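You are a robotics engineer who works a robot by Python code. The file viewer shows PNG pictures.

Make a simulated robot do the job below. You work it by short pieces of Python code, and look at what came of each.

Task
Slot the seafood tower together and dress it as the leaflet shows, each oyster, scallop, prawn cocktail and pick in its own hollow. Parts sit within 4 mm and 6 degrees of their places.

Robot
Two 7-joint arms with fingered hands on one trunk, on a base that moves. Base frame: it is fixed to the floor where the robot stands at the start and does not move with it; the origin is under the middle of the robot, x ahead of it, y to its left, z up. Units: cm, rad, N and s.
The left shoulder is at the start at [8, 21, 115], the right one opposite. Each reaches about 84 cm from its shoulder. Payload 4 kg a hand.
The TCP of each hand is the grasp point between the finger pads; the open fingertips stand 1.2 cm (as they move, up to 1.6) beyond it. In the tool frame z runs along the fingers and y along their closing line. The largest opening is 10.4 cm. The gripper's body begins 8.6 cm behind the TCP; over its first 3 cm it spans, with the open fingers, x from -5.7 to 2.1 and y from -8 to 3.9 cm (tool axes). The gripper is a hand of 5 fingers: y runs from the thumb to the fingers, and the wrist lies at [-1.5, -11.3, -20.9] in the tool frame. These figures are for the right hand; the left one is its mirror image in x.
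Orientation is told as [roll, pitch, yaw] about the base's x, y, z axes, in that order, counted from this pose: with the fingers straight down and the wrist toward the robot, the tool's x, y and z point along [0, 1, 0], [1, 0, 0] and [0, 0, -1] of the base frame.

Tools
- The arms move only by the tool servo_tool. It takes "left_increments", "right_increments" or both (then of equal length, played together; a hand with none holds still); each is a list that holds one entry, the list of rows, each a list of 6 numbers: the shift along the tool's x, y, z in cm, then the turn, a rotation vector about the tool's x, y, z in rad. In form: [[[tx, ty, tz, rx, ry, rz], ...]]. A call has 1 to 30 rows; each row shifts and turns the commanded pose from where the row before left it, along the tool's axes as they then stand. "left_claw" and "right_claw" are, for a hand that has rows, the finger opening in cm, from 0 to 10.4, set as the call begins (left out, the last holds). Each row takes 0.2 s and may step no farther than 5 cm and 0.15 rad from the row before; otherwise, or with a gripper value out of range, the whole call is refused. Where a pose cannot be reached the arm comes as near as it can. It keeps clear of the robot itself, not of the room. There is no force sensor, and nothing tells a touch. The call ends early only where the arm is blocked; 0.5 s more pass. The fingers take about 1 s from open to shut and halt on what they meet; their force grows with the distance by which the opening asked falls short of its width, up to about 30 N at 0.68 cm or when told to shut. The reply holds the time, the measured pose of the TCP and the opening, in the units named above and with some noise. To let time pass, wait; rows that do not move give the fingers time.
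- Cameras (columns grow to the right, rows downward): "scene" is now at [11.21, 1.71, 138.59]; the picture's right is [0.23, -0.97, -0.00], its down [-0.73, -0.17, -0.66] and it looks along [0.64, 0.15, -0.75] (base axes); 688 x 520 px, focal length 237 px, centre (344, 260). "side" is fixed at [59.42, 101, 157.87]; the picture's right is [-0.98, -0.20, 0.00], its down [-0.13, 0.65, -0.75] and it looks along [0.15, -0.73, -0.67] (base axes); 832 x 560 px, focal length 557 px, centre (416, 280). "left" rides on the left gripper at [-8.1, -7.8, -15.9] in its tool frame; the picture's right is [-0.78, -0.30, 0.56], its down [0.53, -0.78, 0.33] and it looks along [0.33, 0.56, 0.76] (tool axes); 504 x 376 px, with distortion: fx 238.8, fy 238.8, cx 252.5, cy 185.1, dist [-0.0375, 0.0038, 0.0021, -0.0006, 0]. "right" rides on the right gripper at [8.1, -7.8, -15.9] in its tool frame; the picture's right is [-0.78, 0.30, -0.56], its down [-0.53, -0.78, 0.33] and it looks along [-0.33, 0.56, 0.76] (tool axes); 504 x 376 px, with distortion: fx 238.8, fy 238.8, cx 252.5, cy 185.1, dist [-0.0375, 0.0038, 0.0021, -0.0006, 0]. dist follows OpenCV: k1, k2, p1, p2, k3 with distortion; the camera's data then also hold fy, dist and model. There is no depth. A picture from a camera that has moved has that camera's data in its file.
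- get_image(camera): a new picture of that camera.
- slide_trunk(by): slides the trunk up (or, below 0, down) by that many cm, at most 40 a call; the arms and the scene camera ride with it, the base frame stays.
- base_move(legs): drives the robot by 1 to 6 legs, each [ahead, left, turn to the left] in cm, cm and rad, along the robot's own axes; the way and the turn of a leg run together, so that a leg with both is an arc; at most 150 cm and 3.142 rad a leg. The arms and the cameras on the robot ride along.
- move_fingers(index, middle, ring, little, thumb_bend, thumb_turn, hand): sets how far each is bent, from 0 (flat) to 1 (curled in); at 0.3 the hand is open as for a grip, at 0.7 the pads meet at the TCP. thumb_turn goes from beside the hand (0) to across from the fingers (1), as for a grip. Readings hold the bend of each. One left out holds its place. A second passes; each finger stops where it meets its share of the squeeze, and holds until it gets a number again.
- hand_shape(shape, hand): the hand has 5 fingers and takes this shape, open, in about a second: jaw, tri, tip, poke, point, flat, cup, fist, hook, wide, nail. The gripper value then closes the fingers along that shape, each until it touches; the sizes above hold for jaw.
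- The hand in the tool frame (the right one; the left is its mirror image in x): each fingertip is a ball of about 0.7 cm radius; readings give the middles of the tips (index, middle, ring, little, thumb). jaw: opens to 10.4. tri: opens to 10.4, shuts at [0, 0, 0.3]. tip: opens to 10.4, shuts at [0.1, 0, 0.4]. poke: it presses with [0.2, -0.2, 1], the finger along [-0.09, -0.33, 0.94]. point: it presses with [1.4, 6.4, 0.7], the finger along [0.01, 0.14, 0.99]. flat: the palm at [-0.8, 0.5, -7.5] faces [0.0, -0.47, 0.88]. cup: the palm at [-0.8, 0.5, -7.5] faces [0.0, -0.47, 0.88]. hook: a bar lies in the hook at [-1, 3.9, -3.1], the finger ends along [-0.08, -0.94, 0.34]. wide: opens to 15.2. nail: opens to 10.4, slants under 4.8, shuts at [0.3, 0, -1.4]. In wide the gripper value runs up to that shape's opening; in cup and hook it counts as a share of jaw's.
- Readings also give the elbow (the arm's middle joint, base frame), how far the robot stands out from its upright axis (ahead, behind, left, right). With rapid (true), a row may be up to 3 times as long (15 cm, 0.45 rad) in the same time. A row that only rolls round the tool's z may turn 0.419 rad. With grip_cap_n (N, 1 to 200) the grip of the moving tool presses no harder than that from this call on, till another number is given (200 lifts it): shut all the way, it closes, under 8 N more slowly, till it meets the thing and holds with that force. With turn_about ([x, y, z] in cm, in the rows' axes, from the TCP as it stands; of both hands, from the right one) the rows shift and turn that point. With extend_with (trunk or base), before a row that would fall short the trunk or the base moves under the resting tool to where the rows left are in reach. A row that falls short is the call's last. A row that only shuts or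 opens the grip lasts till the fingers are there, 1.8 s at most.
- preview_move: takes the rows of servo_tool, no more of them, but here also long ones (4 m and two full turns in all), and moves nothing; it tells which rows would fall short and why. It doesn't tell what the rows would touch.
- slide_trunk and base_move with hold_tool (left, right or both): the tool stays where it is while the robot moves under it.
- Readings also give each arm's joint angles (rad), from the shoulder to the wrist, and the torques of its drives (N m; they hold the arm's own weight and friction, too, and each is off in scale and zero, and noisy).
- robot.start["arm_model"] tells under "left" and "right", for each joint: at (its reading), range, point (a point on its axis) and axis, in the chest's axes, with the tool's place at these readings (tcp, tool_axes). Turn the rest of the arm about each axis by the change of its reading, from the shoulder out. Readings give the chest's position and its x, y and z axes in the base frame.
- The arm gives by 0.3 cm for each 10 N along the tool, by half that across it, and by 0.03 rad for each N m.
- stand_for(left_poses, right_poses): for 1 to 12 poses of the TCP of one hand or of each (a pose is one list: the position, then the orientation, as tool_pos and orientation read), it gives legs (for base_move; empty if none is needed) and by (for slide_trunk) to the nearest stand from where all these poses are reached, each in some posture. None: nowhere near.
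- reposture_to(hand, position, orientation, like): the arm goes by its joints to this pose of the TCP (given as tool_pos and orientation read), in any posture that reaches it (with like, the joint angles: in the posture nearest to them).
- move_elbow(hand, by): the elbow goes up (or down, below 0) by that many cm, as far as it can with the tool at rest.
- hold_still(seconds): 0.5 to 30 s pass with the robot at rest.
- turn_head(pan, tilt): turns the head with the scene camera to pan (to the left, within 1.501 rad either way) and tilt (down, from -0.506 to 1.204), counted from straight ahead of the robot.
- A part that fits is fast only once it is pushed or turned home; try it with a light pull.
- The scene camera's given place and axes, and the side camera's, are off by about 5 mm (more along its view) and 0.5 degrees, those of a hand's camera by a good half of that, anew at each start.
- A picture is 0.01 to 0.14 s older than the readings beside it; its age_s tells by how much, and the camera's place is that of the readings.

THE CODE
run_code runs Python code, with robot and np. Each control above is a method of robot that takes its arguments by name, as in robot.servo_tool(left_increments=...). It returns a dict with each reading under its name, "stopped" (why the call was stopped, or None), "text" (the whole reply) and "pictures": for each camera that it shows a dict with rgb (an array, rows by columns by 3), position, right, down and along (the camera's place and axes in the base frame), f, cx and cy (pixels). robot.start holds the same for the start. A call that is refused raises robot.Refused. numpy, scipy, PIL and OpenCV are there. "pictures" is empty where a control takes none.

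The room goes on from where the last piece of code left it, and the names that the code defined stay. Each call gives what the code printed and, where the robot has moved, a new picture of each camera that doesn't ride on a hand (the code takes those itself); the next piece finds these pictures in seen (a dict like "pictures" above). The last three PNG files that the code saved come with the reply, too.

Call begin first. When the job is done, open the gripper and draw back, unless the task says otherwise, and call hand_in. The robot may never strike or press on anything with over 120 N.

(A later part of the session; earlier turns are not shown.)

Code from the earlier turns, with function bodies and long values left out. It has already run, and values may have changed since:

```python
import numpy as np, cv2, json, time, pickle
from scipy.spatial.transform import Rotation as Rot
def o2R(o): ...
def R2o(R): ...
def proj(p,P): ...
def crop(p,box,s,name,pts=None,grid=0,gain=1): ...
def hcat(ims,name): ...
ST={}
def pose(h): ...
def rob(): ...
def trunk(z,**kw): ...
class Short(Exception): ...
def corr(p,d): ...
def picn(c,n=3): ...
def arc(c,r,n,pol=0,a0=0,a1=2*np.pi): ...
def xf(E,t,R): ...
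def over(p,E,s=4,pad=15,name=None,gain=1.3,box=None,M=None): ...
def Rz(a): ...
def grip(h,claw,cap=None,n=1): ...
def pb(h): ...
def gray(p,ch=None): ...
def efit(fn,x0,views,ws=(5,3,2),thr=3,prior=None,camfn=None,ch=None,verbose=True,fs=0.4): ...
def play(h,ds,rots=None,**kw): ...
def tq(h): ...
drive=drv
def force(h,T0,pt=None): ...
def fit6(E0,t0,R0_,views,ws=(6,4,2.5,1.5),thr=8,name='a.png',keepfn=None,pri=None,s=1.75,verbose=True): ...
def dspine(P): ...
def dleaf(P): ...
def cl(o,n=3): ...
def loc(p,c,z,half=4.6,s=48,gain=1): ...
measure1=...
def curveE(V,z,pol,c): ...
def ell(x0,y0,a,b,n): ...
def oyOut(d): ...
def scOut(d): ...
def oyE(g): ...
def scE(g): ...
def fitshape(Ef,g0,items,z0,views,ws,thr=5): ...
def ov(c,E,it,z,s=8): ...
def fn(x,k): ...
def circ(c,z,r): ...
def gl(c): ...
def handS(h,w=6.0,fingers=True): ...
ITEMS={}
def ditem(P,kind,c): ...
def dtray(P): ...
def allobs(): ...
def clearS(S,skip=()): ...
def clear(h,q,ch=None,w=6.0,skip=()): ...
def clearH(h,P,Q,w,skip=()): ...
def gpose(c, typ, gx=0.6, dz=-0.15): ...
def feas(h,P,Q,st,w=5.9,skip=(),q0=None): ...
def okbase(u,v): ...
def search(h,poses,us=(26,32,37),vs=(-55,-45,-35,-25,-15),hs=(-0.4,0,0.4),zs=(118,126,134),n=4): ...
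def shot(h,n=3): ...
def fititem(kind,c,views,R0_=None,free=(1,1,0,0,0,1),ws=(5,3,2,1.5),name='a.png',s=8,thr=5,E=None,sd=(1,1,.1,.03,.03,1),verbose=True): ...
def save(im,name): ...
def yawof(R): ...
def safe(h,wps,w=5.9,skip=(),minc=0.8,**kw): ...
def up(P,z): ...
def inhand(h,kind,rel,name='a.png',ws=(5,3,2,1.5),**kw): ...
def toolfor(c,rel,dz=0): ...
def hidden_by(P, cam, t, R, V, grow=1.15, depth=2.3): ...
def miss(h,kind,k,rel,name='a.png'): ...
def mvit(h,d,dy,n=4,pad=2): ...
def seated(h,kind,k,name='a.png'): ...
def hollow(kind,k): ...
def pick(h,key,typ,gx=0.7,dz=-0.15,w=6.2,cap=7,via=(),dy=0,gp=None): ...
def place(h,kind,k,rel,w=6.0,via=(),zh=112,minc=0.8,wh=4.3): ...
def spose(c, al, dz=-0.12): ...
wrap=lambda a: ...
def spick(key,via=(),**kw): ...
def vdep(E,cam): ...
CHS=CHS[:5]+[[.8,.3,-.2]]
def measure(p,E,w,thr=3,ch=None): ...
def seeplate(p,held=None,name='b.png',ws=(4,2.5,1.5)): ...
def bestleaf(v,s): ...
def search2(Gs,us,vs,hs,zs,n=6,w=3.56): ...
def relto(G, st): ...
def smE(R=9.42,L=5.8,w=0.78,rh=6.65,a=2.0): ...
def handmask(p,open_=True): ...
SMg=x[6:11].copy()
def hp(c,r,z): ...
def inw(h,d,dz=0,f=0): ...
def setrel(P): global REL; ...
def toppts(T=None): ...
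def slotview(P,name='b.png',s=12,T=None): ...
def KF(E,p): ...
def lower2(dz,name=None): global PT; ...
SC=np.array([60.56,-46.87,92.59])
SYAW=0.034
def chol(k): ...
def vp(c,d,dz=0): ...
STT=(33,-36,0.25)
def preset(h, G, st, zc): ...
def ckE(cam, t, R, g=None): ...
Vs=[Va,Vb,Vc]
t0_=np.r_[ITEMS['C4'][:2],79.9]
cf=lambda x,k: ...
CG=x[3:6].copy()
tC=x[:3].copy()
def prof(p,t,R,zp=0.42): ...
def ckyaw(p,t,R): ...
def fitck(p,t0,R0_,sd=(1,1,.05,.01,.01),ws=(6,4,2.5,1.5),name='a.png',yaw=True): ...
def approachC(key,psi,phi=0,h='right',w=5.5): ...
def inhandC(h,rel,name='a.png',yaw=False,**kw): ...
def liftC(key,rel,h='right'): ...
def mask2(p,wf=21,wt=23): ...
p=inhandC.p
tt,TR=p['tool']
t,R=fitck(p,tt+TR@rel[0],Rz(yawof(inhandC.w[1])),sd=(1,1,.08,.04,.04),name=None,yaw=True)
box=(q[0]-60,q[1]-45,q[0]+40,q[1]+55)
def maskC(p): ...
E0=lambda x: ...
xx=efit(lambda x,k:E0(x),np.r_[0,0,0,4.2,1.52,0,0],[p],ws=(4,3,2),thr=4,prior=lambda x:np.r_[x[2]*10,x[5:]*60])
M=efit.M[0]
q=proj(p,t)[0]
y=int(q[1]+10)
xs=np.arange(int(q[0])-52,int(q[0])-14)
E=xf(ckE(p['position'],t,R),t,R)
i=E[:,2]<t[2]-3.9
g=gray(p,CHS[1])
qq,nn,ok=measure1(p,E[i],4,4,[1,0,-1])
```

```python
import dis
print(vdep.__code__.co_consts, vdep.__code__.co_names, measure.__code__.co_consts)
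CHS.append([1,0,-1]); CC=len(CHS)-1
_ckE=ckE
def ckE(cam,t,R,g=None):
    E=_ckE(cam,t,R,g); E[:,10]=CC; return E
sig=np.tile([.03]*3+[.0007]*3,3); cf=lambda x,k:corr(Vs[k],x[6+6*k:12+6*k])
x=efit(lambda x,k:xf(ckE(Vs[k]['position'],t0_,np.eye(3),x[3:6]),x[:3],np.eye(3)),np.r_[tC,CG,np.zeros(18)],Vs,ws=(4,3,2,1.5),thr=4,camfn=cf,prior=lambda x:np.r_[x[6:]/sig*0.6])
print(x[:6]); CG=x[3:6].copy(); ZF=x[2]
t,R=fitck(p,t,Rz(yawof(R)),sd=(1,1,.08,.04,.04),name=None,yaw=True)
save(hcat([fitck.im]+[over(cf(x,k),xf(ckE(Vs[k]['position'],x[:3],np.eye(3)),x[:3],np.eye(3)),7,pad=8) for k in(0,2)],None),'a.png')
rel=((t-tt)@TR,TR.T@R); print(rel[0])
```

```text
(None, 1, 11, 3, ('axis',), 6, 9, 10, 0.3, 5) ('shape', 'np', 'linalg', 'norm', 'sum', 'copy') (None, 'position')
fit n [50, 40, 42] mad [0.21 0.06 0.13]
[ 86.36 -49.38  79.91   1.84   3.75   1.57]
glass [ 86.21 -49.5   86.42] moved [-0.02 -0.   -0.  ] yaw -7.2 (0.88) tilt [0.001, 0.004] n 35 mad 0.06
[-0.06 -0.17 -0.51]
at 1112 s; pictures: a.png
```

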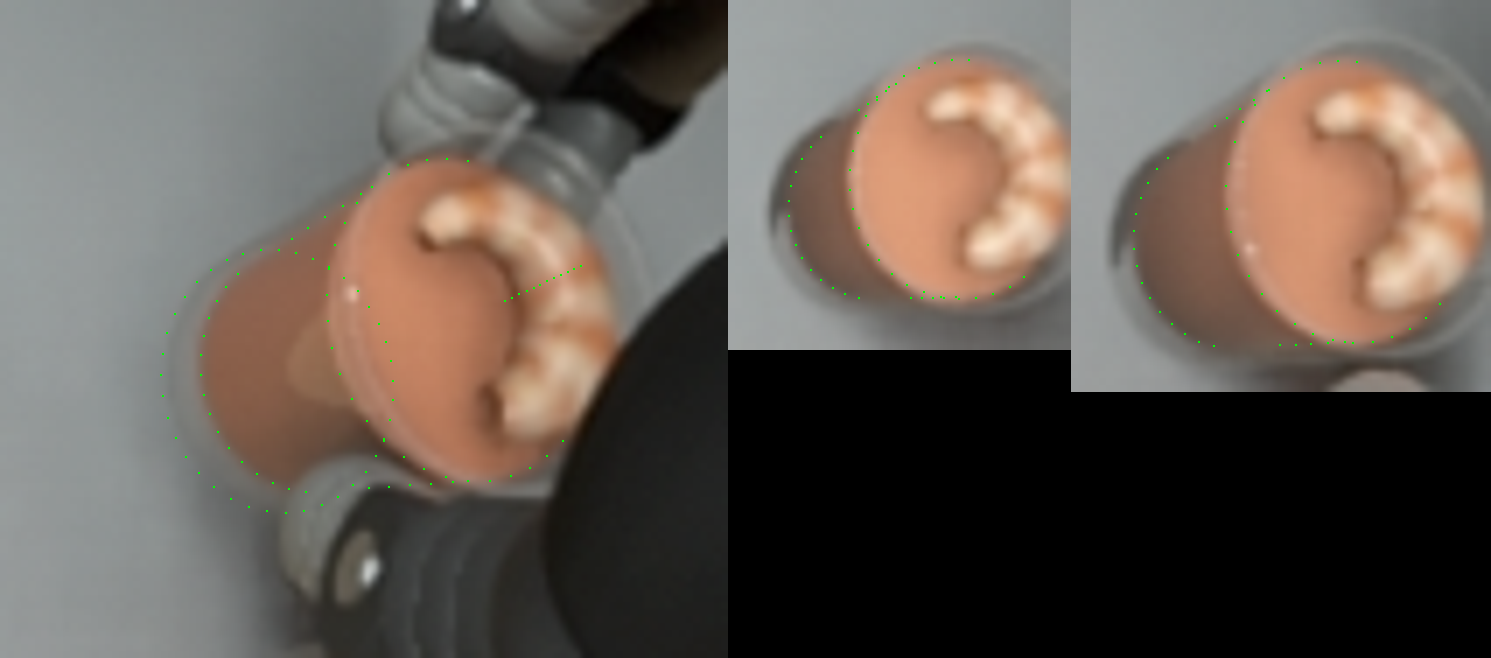

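```python
PLC=[]
def hiddenC(P,cam,t):
    o=np.zeros(len(P),bool); cam=np.array(cam)
    for dz,r in((0.85,2.25),(-0.5,2.2),(-1.8,2.15),(-3.2,2.05),(-4.5,1.95)):
        s=(t[2]+dz-cam[2])/(P[:,2]-cam[2]); Q=cam+s[:,None]*(P-cam); o|=(s<1.001)&(np.hypot(Q[:,0]-t[0],Q[:,1]-t[1])<r)
    return o
SE2=np.vstack([arc([0,0,0],SMg[0],120,-1)]+[arc([SMg[3]*np.cos(a),SMg[3]*np.sin(a),0],SMg[4],28,1) for a in np.pi/4+np.arange(4)*np.pi/2])
def seesmall(p,held=None,name='b.png',ws=(4,2.5,1.5),extra=None):
    def kf(E,p):
        ok=KF(E,p)
        for t in PLC+([held] if held is not None else []): ok&=~hiddenC(E[:,:3],p['position'],t)
        if extra: ok&=extra(E,p)
        return ok
    t,R=fit6(SE2,SC,Rz(SYAW),[p],ws=ws,keepfn=kf,pri=np.array([1.0,1.0,8,300,300,80]),name=name,s=2.5,verbose=False)
    print('tier seen at',t-SC,'yaw %.3f'%(yawof(R)-SYAW),'n',len(efit.r[0]),'mad %.2f'%np.median(np.abs(efit.r[0]))); return t,R
def shotC(h):
    p=picn(h,3); p['mask']=maskC(p); return p
def inhandC(h,rel,name='a.png',yaw=False,**kw):
    p=shotC(h); tt,TR=p['tool']; t,R=fitck(p,tt+TR@rel[0],TR@rel[1],sd=(1,1,.04,.04,.04),name=name,yaw=yaw,**kw)
    rel=((t-tt)@TR,TR.T@R); print('  in tool',rel[0],'open',ST[h+'_opening']); inhandC.p=p; inhandC.w=(t,R); return rel
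HB=4.6
def goalC(k):
    c=chol(k); return np.array([c[0],c[1],SC[2]-0.6+HB,SYAW])
def missC(h,k,rel,name='a.png'):
    rel=inhandC(h,rel,name=name,ws=(4,2.5,1.5)); t,R=inhandC.w; p=dict(inhandC.p); p['mask']=mask2(p,26,28); pt,pR=seesmall(p,t,name='b.png' if name else None)
    c=goalC(k); T=pt+pR@Rz(-SYAW)@(c[:3]-SC); foot=t-R[:,2]*HB; d=T-[0,0,HB]-foot; dy=wrap(yawof(pR)-yawof(R))
    print('  foot to go',d,'dyaw %.3f'%dy); return rel,d,dy
def toolC(k,rel):
    c=goalC(k); Q=o2R([0,0,0]); TR=Rz(c[3])@rel[1].T; psi=R2o(TR)[2]; Q=o2R([0,0,psi]); return c[:3]-Q@rel[0],Q
G=toolC(3,rel); print(G[0],R2o(G[1]),cl(clearH('right',*G,5.0),3))
t,R=pose('right'); safe('right',[(up(t,100),R)],w=3.4,st=1.5,pad=1,quiet=True)
trunk(138); print(pose('right')[0])
drive(14,-44,0.25)
safe('right',[(up(G[0],112),G[1])],w=3.4,st=2.0,pad=1)
safe('right',[(G[0]+[0,0,3.0],G[1])],w=3.4,st=1.2,pad=2)
rel,d,dy=missC('right',3,rel)
```

```text
[ 65.46 -51.21  96.08] [0.   0.   0.76] small 2.4 spine 3.3 Op0 11.5
path err 0.00 margin 0.57 C3 7.9 spine 9.6 Op0 10.6 big 10.7 q [ 1.27  1.27 -1.54  1.85  1.16 -1.05  0.23]
robot [ 32.76 -35.95   0.25 137.6 ]
[ 86.4  -49.33 111.77]
robot [ 14.09 -43.98   0.25 137.59]
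path err 0.00 margin 0.64 spine 9.1 small 18.2 leaf 21.0 Sp3 27.3 q [ 1.14  1.32 -1.58  1.89  1.18 -1.01  0.26]
right pos [ 65.51 -51.05 112.  ] ori [0.0, 0.006, 0.762] open 3.33 err [0.05 0.16 0.  ] 0.006 q [ 1.14  1.38 -1.6   1.9   1.19 -0.99  0.3 ] elb [ 44.02 -86.48 131.67] t 1120
path err 0.00 margin 0.67 spine 3.3 small 5.4 Sp3 14.5 Op0 14.6 q [ 1.2   1.02 -1.8   1.72  0.9  -0.82  0.15]
right pos [ 65.5  -51.21  98.93] ori [-0.002, -0.001, 0.768] open 3.34 err [ 0.05  0.   -0.15] 0.004 q [ 1.17  1.1  -1.87  1.72  0.9  -0.74  0.24] elb [ 41.77 -85.19 124.83] t 1123
glass [ 65.54 -51.37  99.4 ] moved [ 0.06 -0.04 -0.  ] yaw 2.2 (0.00) tilt [-0.002, 0.001] n 34 mad 0.14
  in tool [-0.13 -0.16 -0.5 ] open 3.34
tier seen at [-0.16 -0.06  0.02] yaw -0.002 n 171 mad 0.29
  foot to go [-0.34 -0.07 -2.78] dyaw -0.006
at 1123 s; pictures: scene, side, a.png, b.png
```

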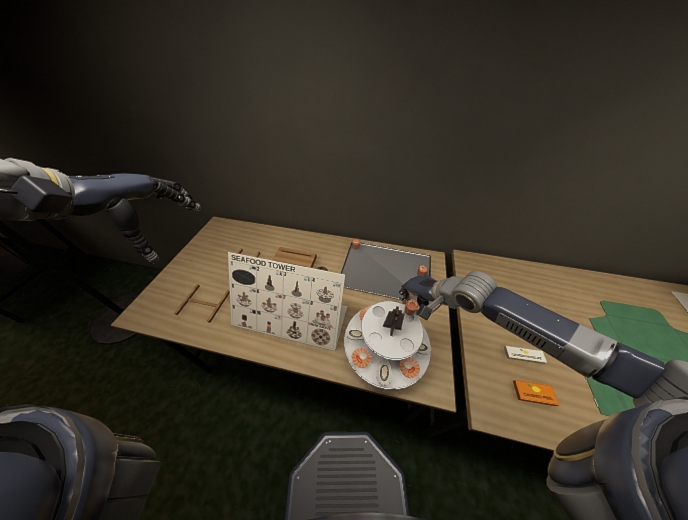

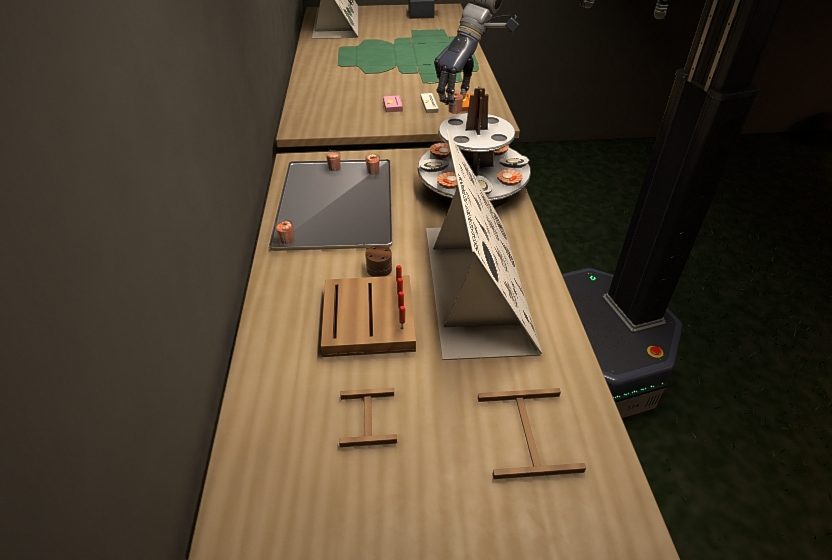

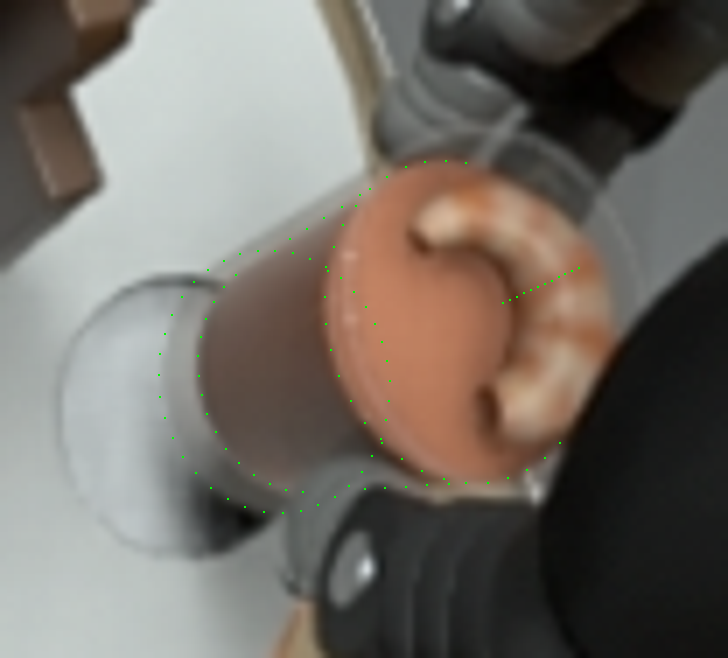

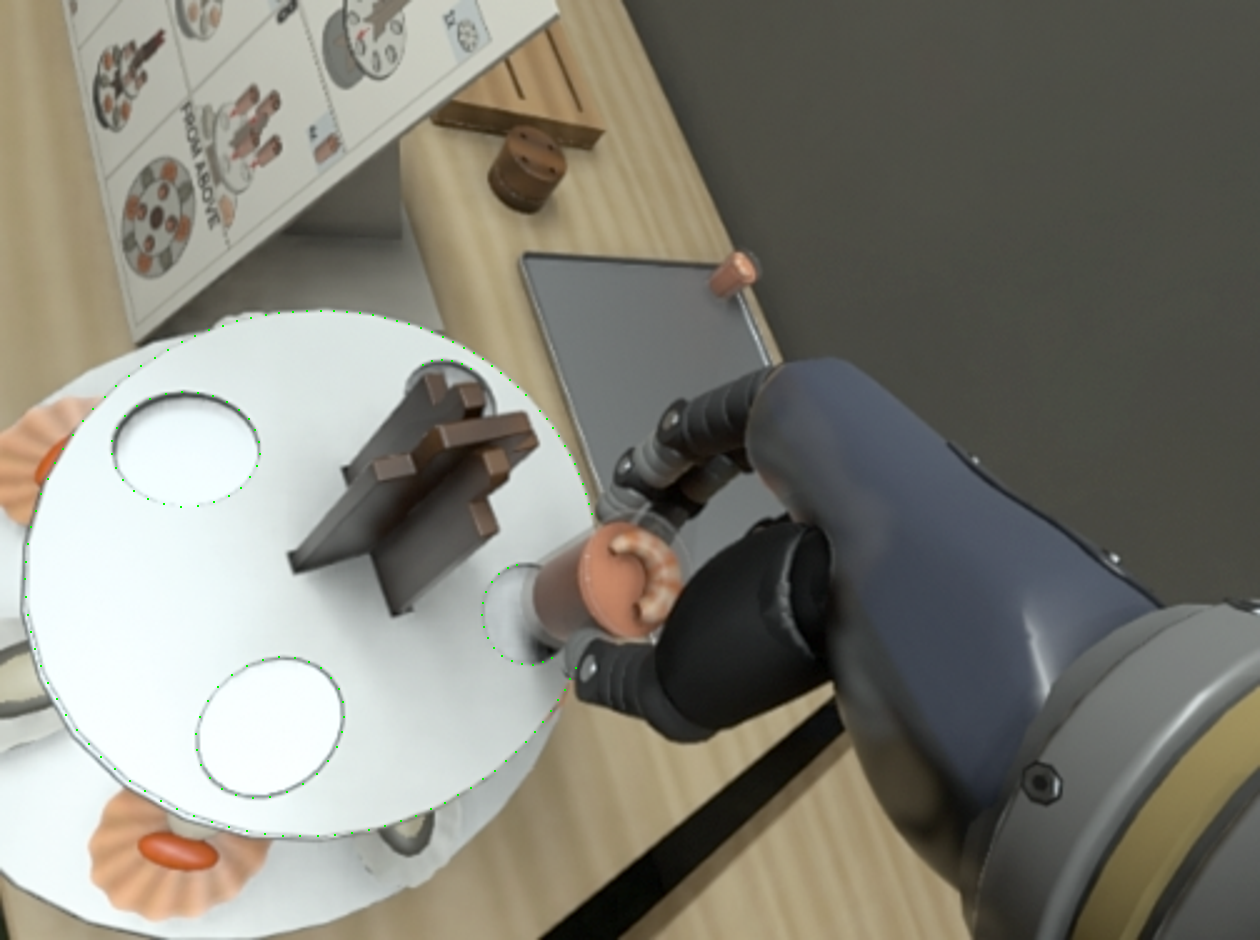

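```python
mvit('right',d+[0,0,1.05],dy*(abs(dy)>0.012)); rel,d,dy=missC('right',3,rel)
```

```text
glass [ 65.11 -51.41  97.79] moved [-0.04  0.02  0.  ] yaw 2.2 (0.00) tilt [-0.007, 0.0] n 34 mad 0.10
  in tool [-0.08 -0.17 -0.51] open 3.34
tier seen at [-0.2  -0.03  0.01] yaw 0.000 n 146 mad 0.26
  foot to go [ 0.03  0.01 -1.19] dyaw -0.004
at 1124 s; pictures: scene, side, a.png, b.png
```

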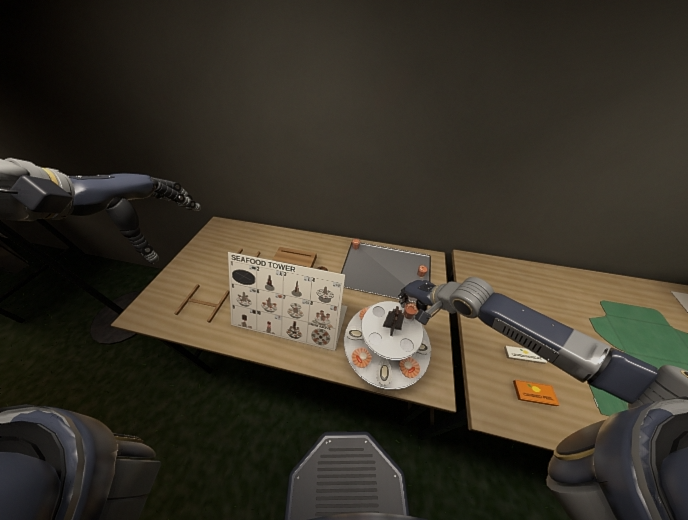

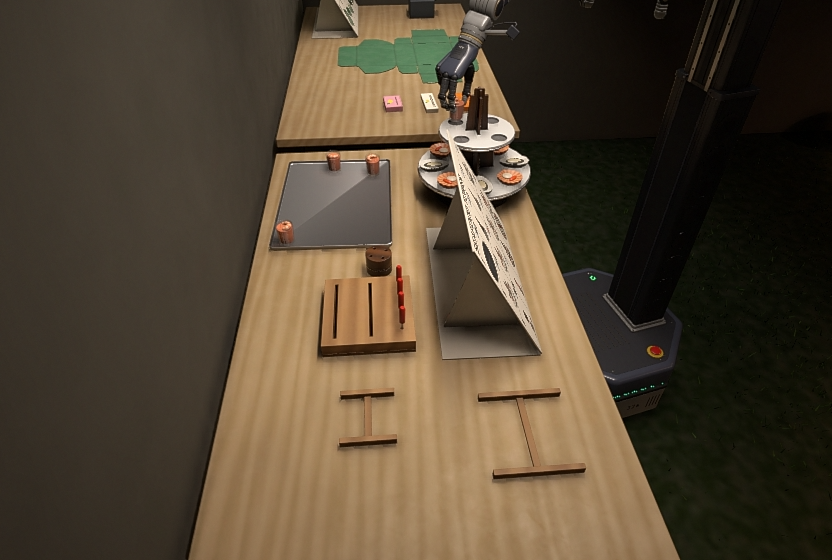

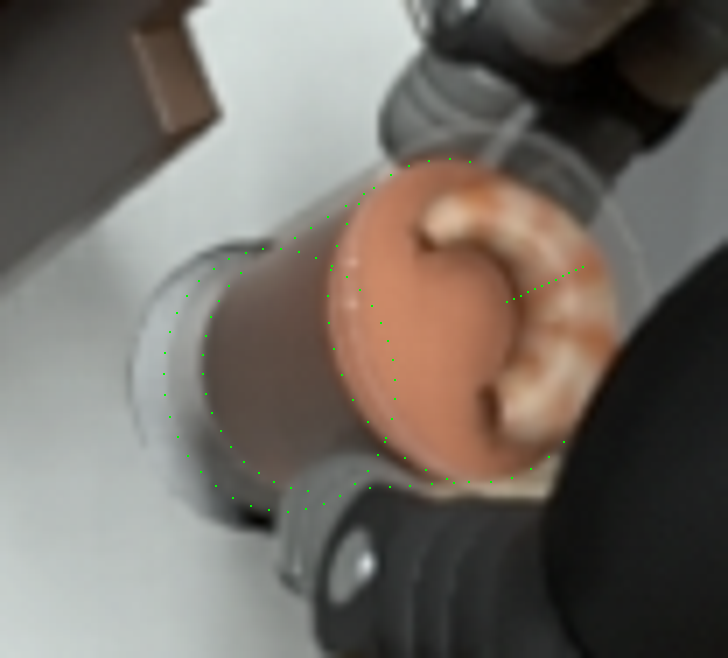

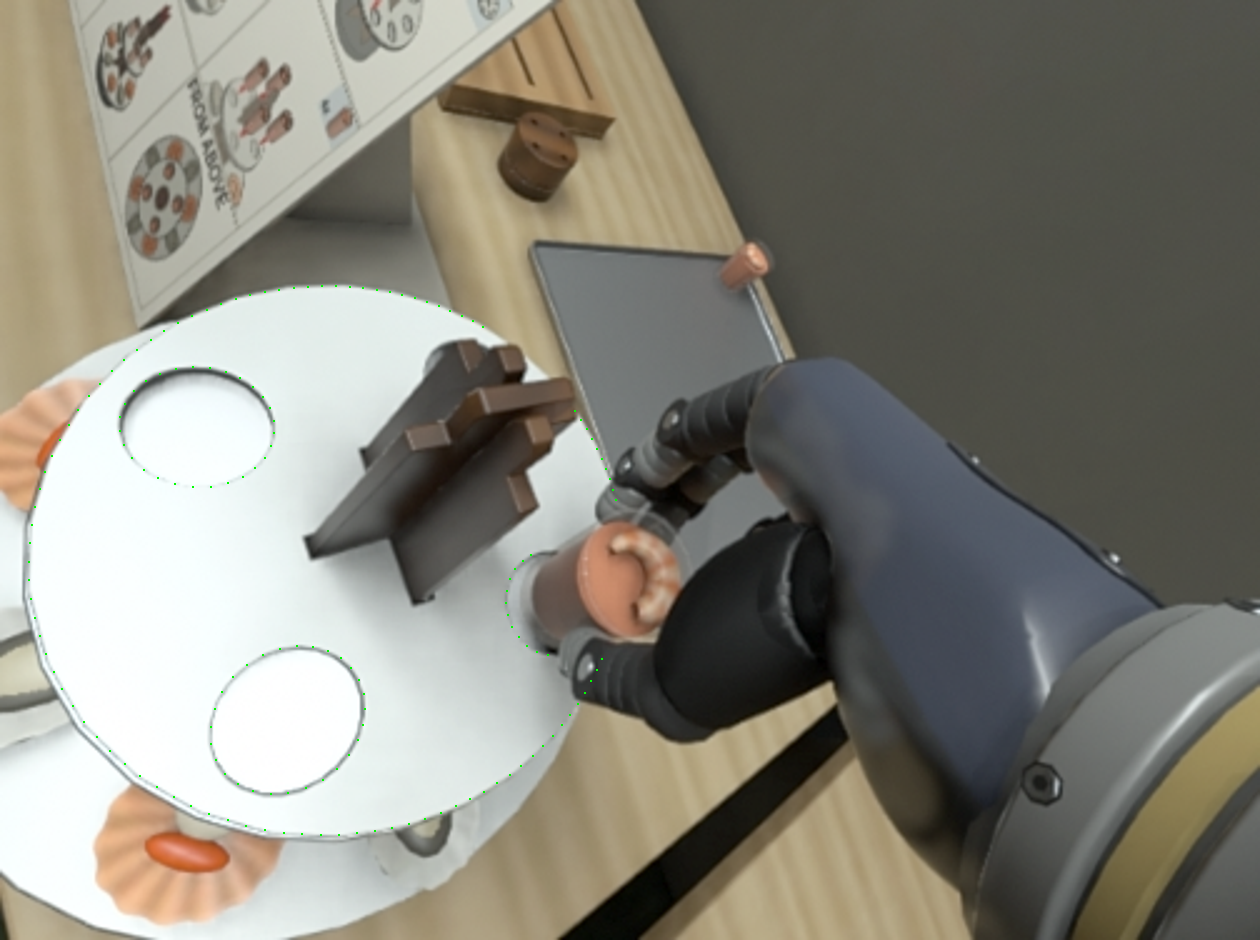

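```python
h='right'; T_=tq(h); mvit(h,np.r_[d[:2]*0.5,d[2]+0.35],0,n=3); rel,d,dy=missC(h,3,rel,name=None); print('F',force(h,T_))
T_=tq(h); mvit(h,np.r_[d[:2]*0.5,d[2]+0.08],0,n=2); rel,d,dy=missC(h,3,rel); print('F',force(h,T_))
```

```text
glass [ 65.27 -51.43  96.92] moved [-0.01 -0.    0.02] yaw 2.2 (0.00) tilt [-0.005, 0.006] n 34 mad 0.11
  in tool [-0.08 -0.18 -0.53] open 3.34
tier seen at [-0.09 -0.03  0.01] yaw -0.001 n 145 mad 0.31
  foot to go [-0.02  0.06 -0.32] dyaw -0.005
F [ 0.28  1.4  -1.19]
glass [ 65.26 -51.39  96.62] moved [ 0.01 -0.01  0.01] yaw 2.2 (0.00) tilt [-0.007, 0.007] n 33 mad 0.11
  in tool [-0.09 -0.18 -0.53] open 3.35
tier seen at [-0.12  0.   -0.05] yaw 0.000 n 145 mad 0.27
  foot to go [-0.04  0.06 -0.08] dyaw -0.004
F [-1.36 -1.65  0.65]
at 1126 s; pictures: scene, side, a.png, b.png
```

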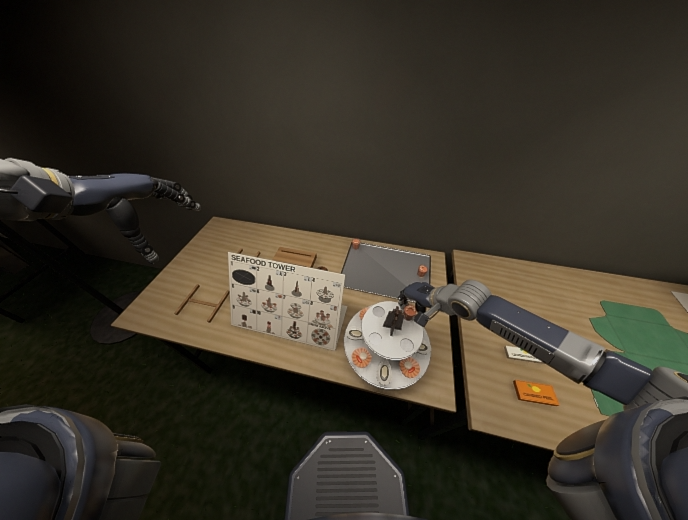

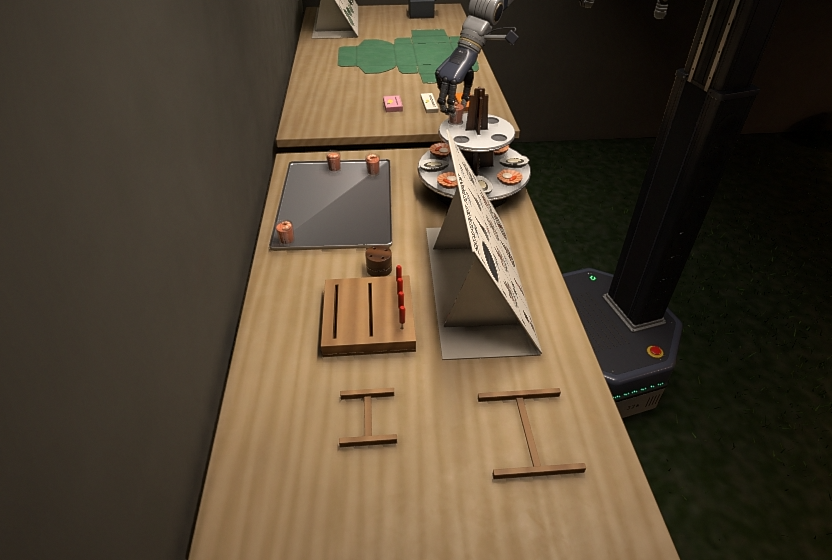

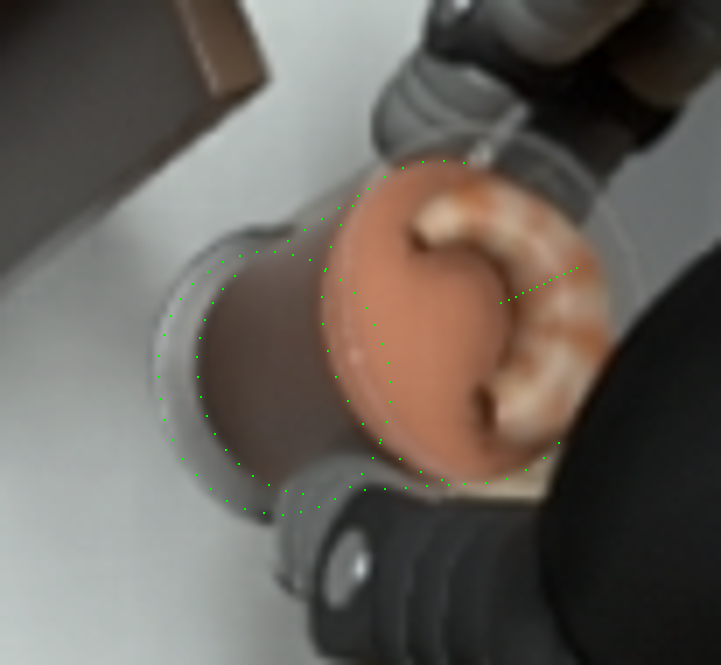

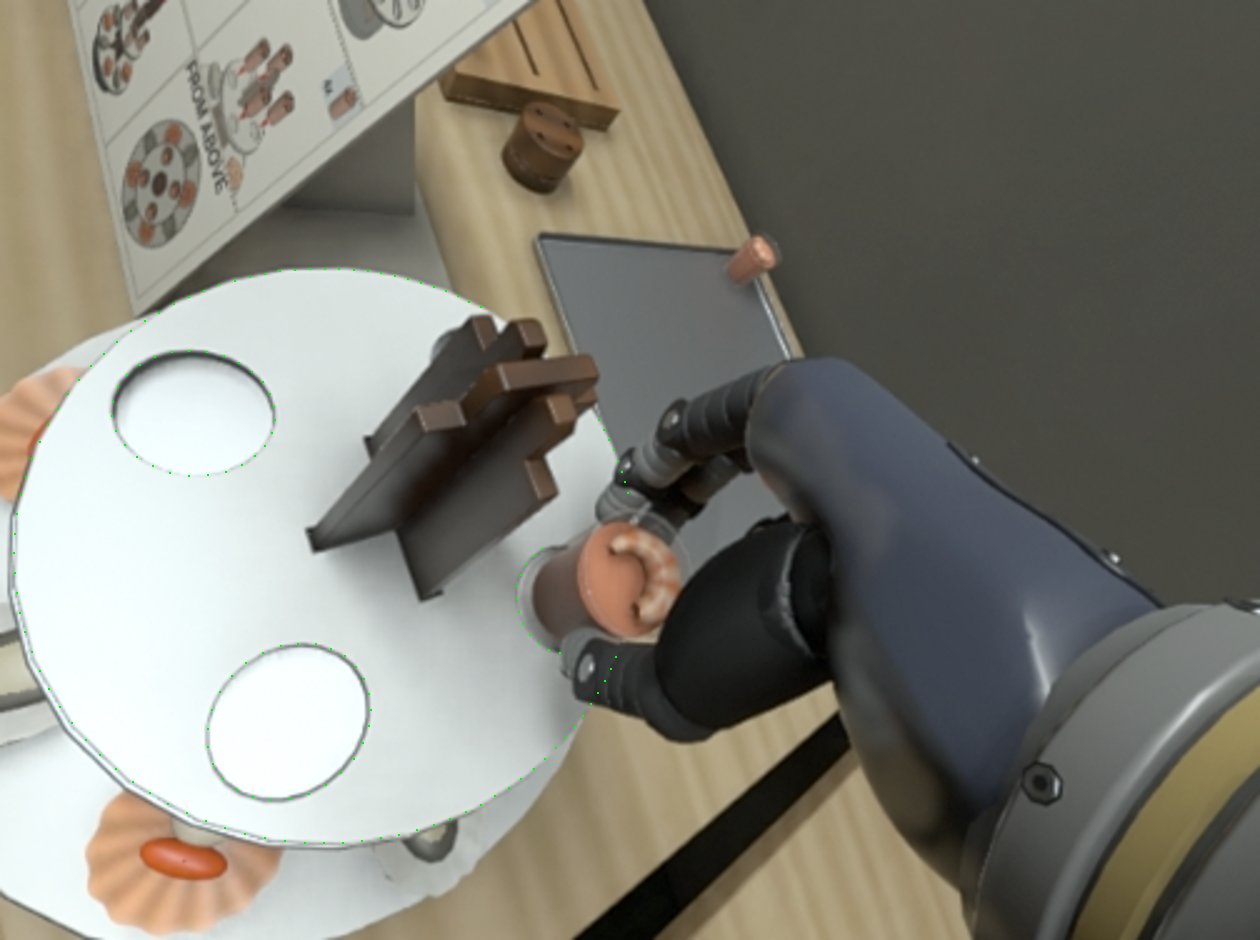

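```python
def releaseC(h,k):
    t,R=inhandC.w; grip(h,5.2,7,2)
    p=shotC(h); t1,R1=fitck(p,t,R,sd=(1,1,.3,.02,.02),name=None); im=fitck.im
    if np.linalg.norm(t1[:2]-t[:2])>0.4: raise Short('glass moved')
    play(h,[[0,0,0.4]]*5+[[0,0,1.0]]*2+[[0,0,0]]*2)
    p=shotC(h); t1,R1=fitck(p,t1,R1,sd=(1,1,.05,.02,.02),name=None); save(hcat([im,fitck.im],None),'a.png')
    p['mask']=mask2(p,26,28); pt,pR=seesmall(p,t1); c=goalC(k); T=pt+pR@Rz(-SYAW)@(c[:3]-SC)
    print('PLACED off by',t1-T,'yaw off %.1f deg'%np.degrees(wrap(yawof(R1)-yawof(pR))))
    PLC.append(goalC(k)[:3]); ITEMS['Cp%d'%k]=np.r_[chol(k)[:2],97.5,0]
releaseC('right',3)
```

```text
right open 5.14 tips [[0.91, 3.33, 0.32], [-0.88, 3.3, 0.43], [-2.44, -0.61, -5.59], [-3.53, -0.79, -6.25], [0.01, -3.42, 0.3]] bend [0.5, 0.5, 0.96, 0.96, 0.5, 1.0]
glass [ 65.32 -51.4   96.31] moved [ 0.06 -0.01 -0.32] yaw 1.8 (0.89) tilt [-0.0, 0.007] n 45 mad 0.08
glass [ 65.36 -51.34  96.31] moved [0.04 0.05 0.  ] yaw 2.0 (0.92) tilt [0.001, 0.003] n 50 mad 0.10
tier seen at [-0.13  0.01  0.04] yaw 0.001 n 175 mad 0.29
PLACED off by [ 0.12  0.01 -0.33] yaw off 0.0 deg
at 1130 s; pictures: scene, side, a.png, b.png
```

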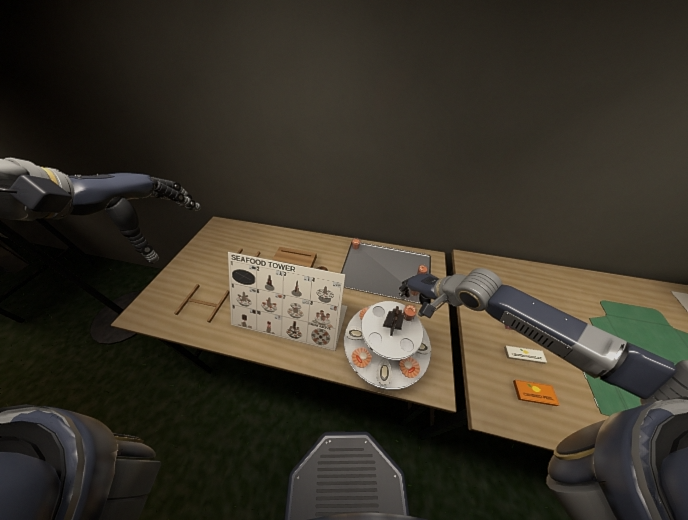

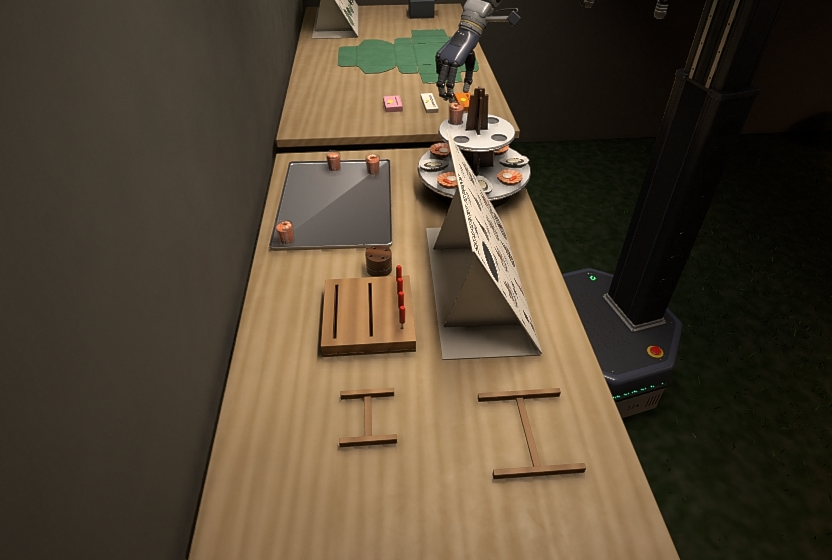

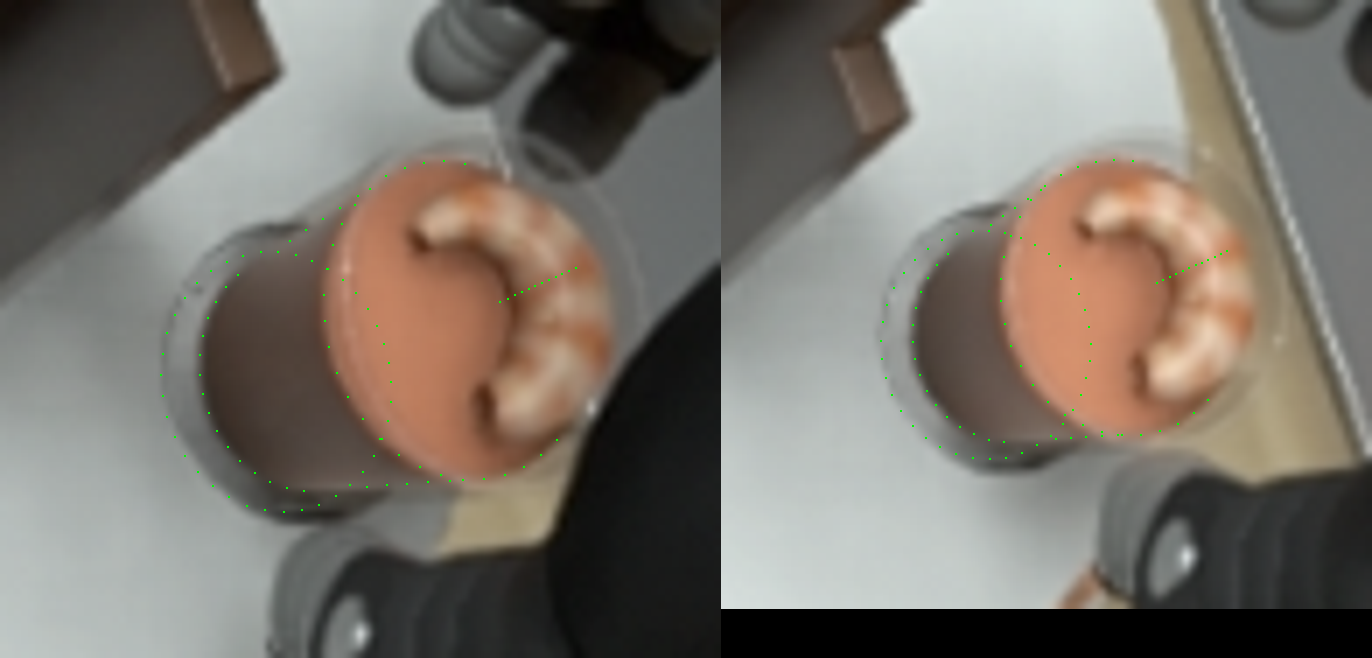

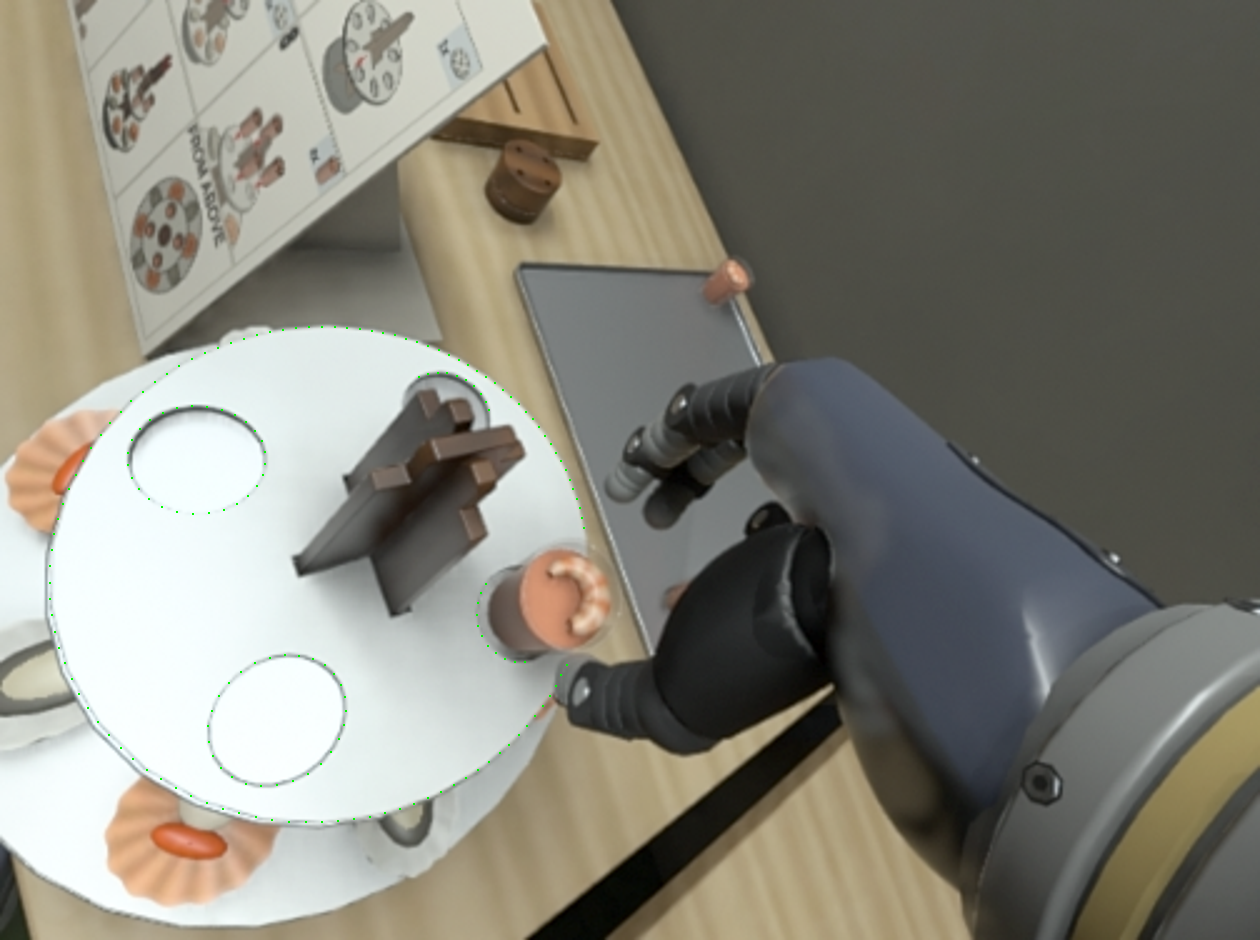

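```python
def goalC(k):
    c=chol(k); return np.array([c[0],c[1],SC[2]+3.76,SYAW])
PLC[0]=goalC(3)[:3]
def totray(key,psi,st,zc=126):
    h='right'; t,R=pose(h); safe(h,[(up(t,112),R)],w=5.2,st=1.5,pad=1,quiet=True)
    Pn,Qn=preset(h,(up(ITEMS[key][:3],112),o2R([0,0,psi])),st,rob()[3]); return Pn,Qn
Pn,Qn=totray('C3',np.radians(80),STT); print(Pn)
safe('right',[(Pn,Qn)],w=5.2,pad=1,quiet=True)
drive(*STT); trunk(126)
safe('right',[vp(ITEMS['C3'],80,8)],w=5.5,pad=2,claw=5.5)
p=shotC('right'); t,R=fitck(p,np.r_[ITEMS['C3'][:2],ZF],Rz(-0.6)); crop(p,None,2,'b.png')
```

```text
path err 0.00 margin 0.67 spine 3.7 Cp3 4.8 small 9.5 leaf 17.0 q [ 1.15  1.28 -1.56  1.89  1.16 -1.04  0.24]
[ 68.57 -63.94 112.  ]
path err 0.00 margin 0.59 spine 9.9 Cp3 13.3 small 18.2 leaf 22.2 q [ 1.25  1.3  -1.42  1.4   1.84 -1.34 -1.08]
robot [ 32.81 -36.24   0.25 137.46]
robot [ 32.54 -36.26   0.25 126.03]
path err 0.00 margin 0.62 C3 7.0 C2 11.1 tray 11.6 table 12.8 q [ 1.21  1.08 -1.51  1.24  1.7  -1.22 -1.26]
right pos [ 87.15 -55.91  88.48] ori [0.0, 0.005, 1.388] open 5.39 err [-0.05  0.1  -0.32] 0.010 q [ 1.23  1.13 -1.59  1.25  1.77 -1.15 -1.25] elb [ 58.5  -78.42 113.24] t 1140
glass [ 87.17 -56.01  79.89] moved [-0.03 -0.   -0.01] yaw -33.2 (0.95) tilt [0.002, 0.009] n 54 mad 0.17
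at 1140 s; pictures: scene, side, a.png, b.png
```

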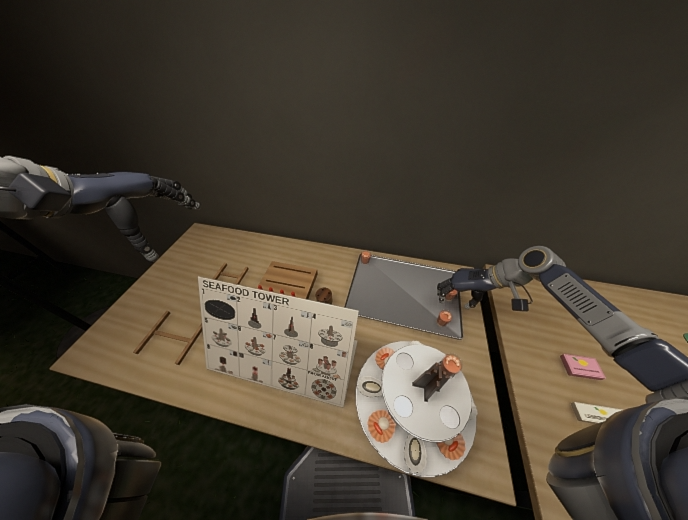

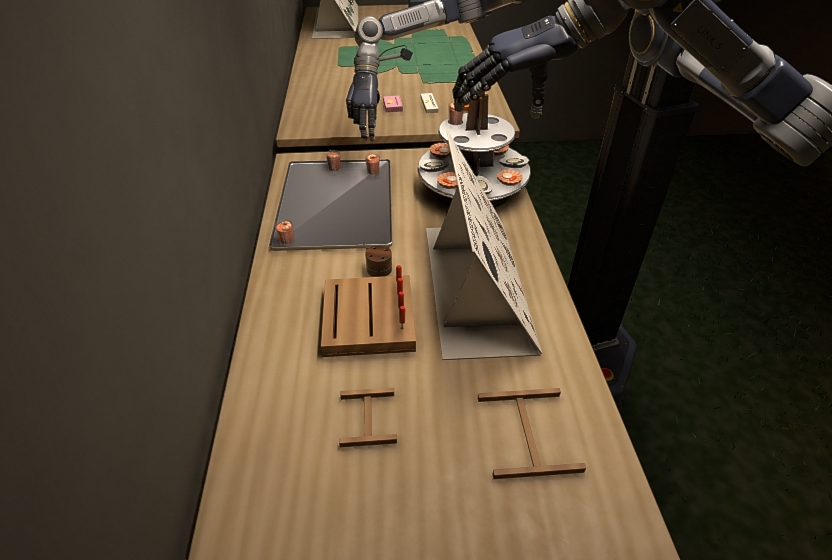

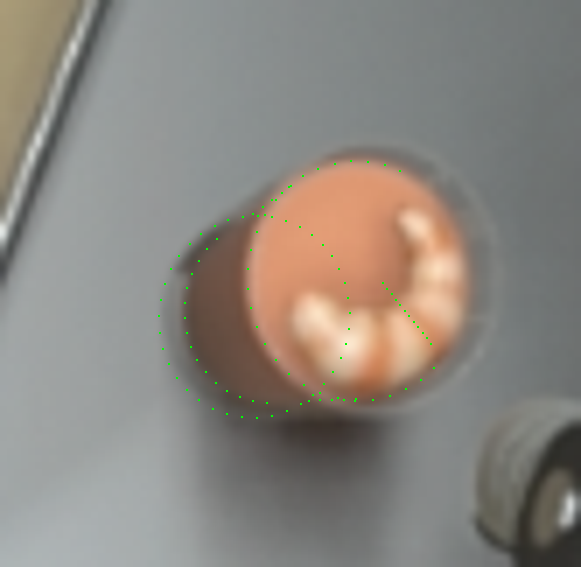

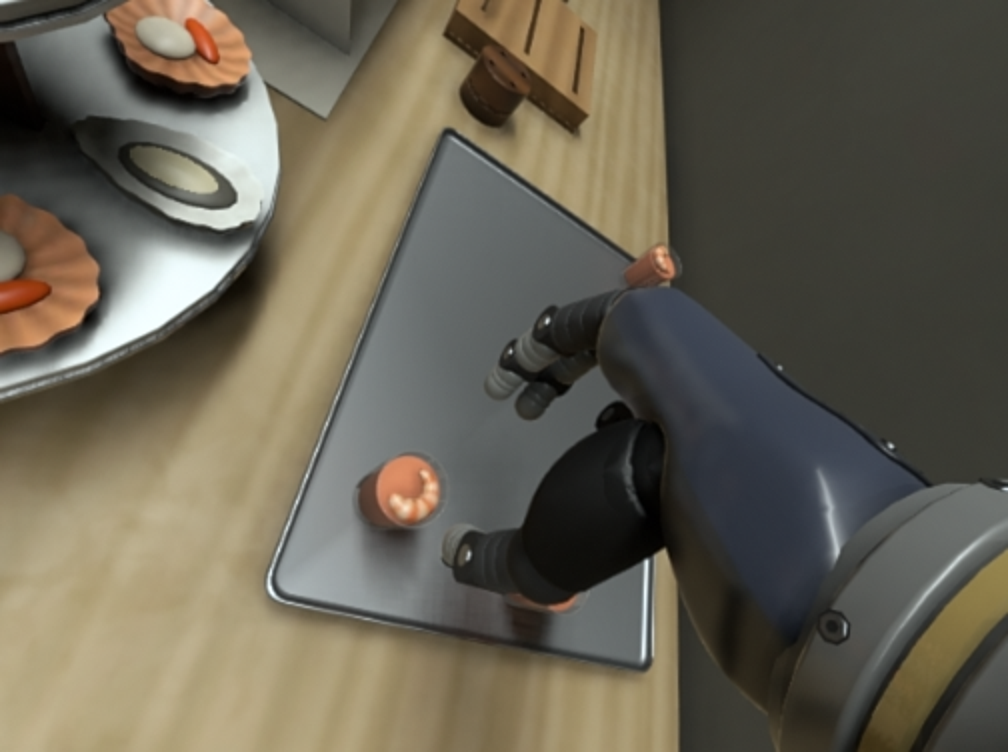

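```python
print(cl(clearH('right',goalC(0)[:3]-[0,0,.5],o2R([0,0,np.radians(121)]),5.2),4))
rel=approachC('C3',np.radians(86),phi=yawof(R))
if np.linalg.norm(rel[0][:2])<0.3: rel=liftC('C3',rel)
```

```text
small 2.1 spine 2.8 Cp3 3.2 leaf 6.3
path err 0.00 margin 0.69 C3 1.9 tray 6.3 table 7.3 C2 8.2 q [ 1.13  1.02 -1.55  1.06  1.74 -1.2  -1.48]
glass [ 87.18 -56.    79.92] moved [-0.02  0.01  0.01] yaw -31.7 (0.88) tilt [-0.002, 0.002] n 53 mad 0.12
glass [ 87.12 -56.04  79.92] moved [-0.06 -0.04 -0.01] yaw -31.4 (0.83) tilt [-0.008, 0.003] n 47 mad 0.16
to go [ 0.05 -0.03 -1.99]
down to 79.44 [-0.2  -0.11 -0.06 -0.02] [-0.47 -0.49  0.17 -0.32  0.07 -0.06 -0.06]
glass [ 87.17 -56.05  79.91] moved [ 0.05 -0.   -0.01] yaw -31.5 (0.69) tilt [-0.006, 0.003] n 42 mad 0.13
in tool [-0.06 -0.05 -0.46]
right open 3.38 tips [[0.95, 2.23, 0.43], [-0.92, 2.34, 0.36], [-2.51, -0.68, -5.77], [-3.64, -0.8, -6.52], [-0.03, -2.51, 0.29]] bend [0.58, 0.57, 0.97, 0.98, 0.56, 1.0]
glass [ 87.17 -56.03  79.9 ] moved [0.   0.03 0.01] yaw -31.6 (0.00) tilt [-0.005, 0.007] n 39 mad 0.10
  in tool [-0.06 -0.01 -0.47] open 3.38
glass [ 87.35 -56.13  86.27] moved [-0.02 -0.02  0.01] yaw -31.6 (0.00) tilt [0.0, 0.01] n 40 mad 0.10
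  in tool [-0.04 -0.04 -0.48] open 3.4
prawn seen off by 0.4 (0.72)
at 1149 s; pictures: scene, side, a.png
```

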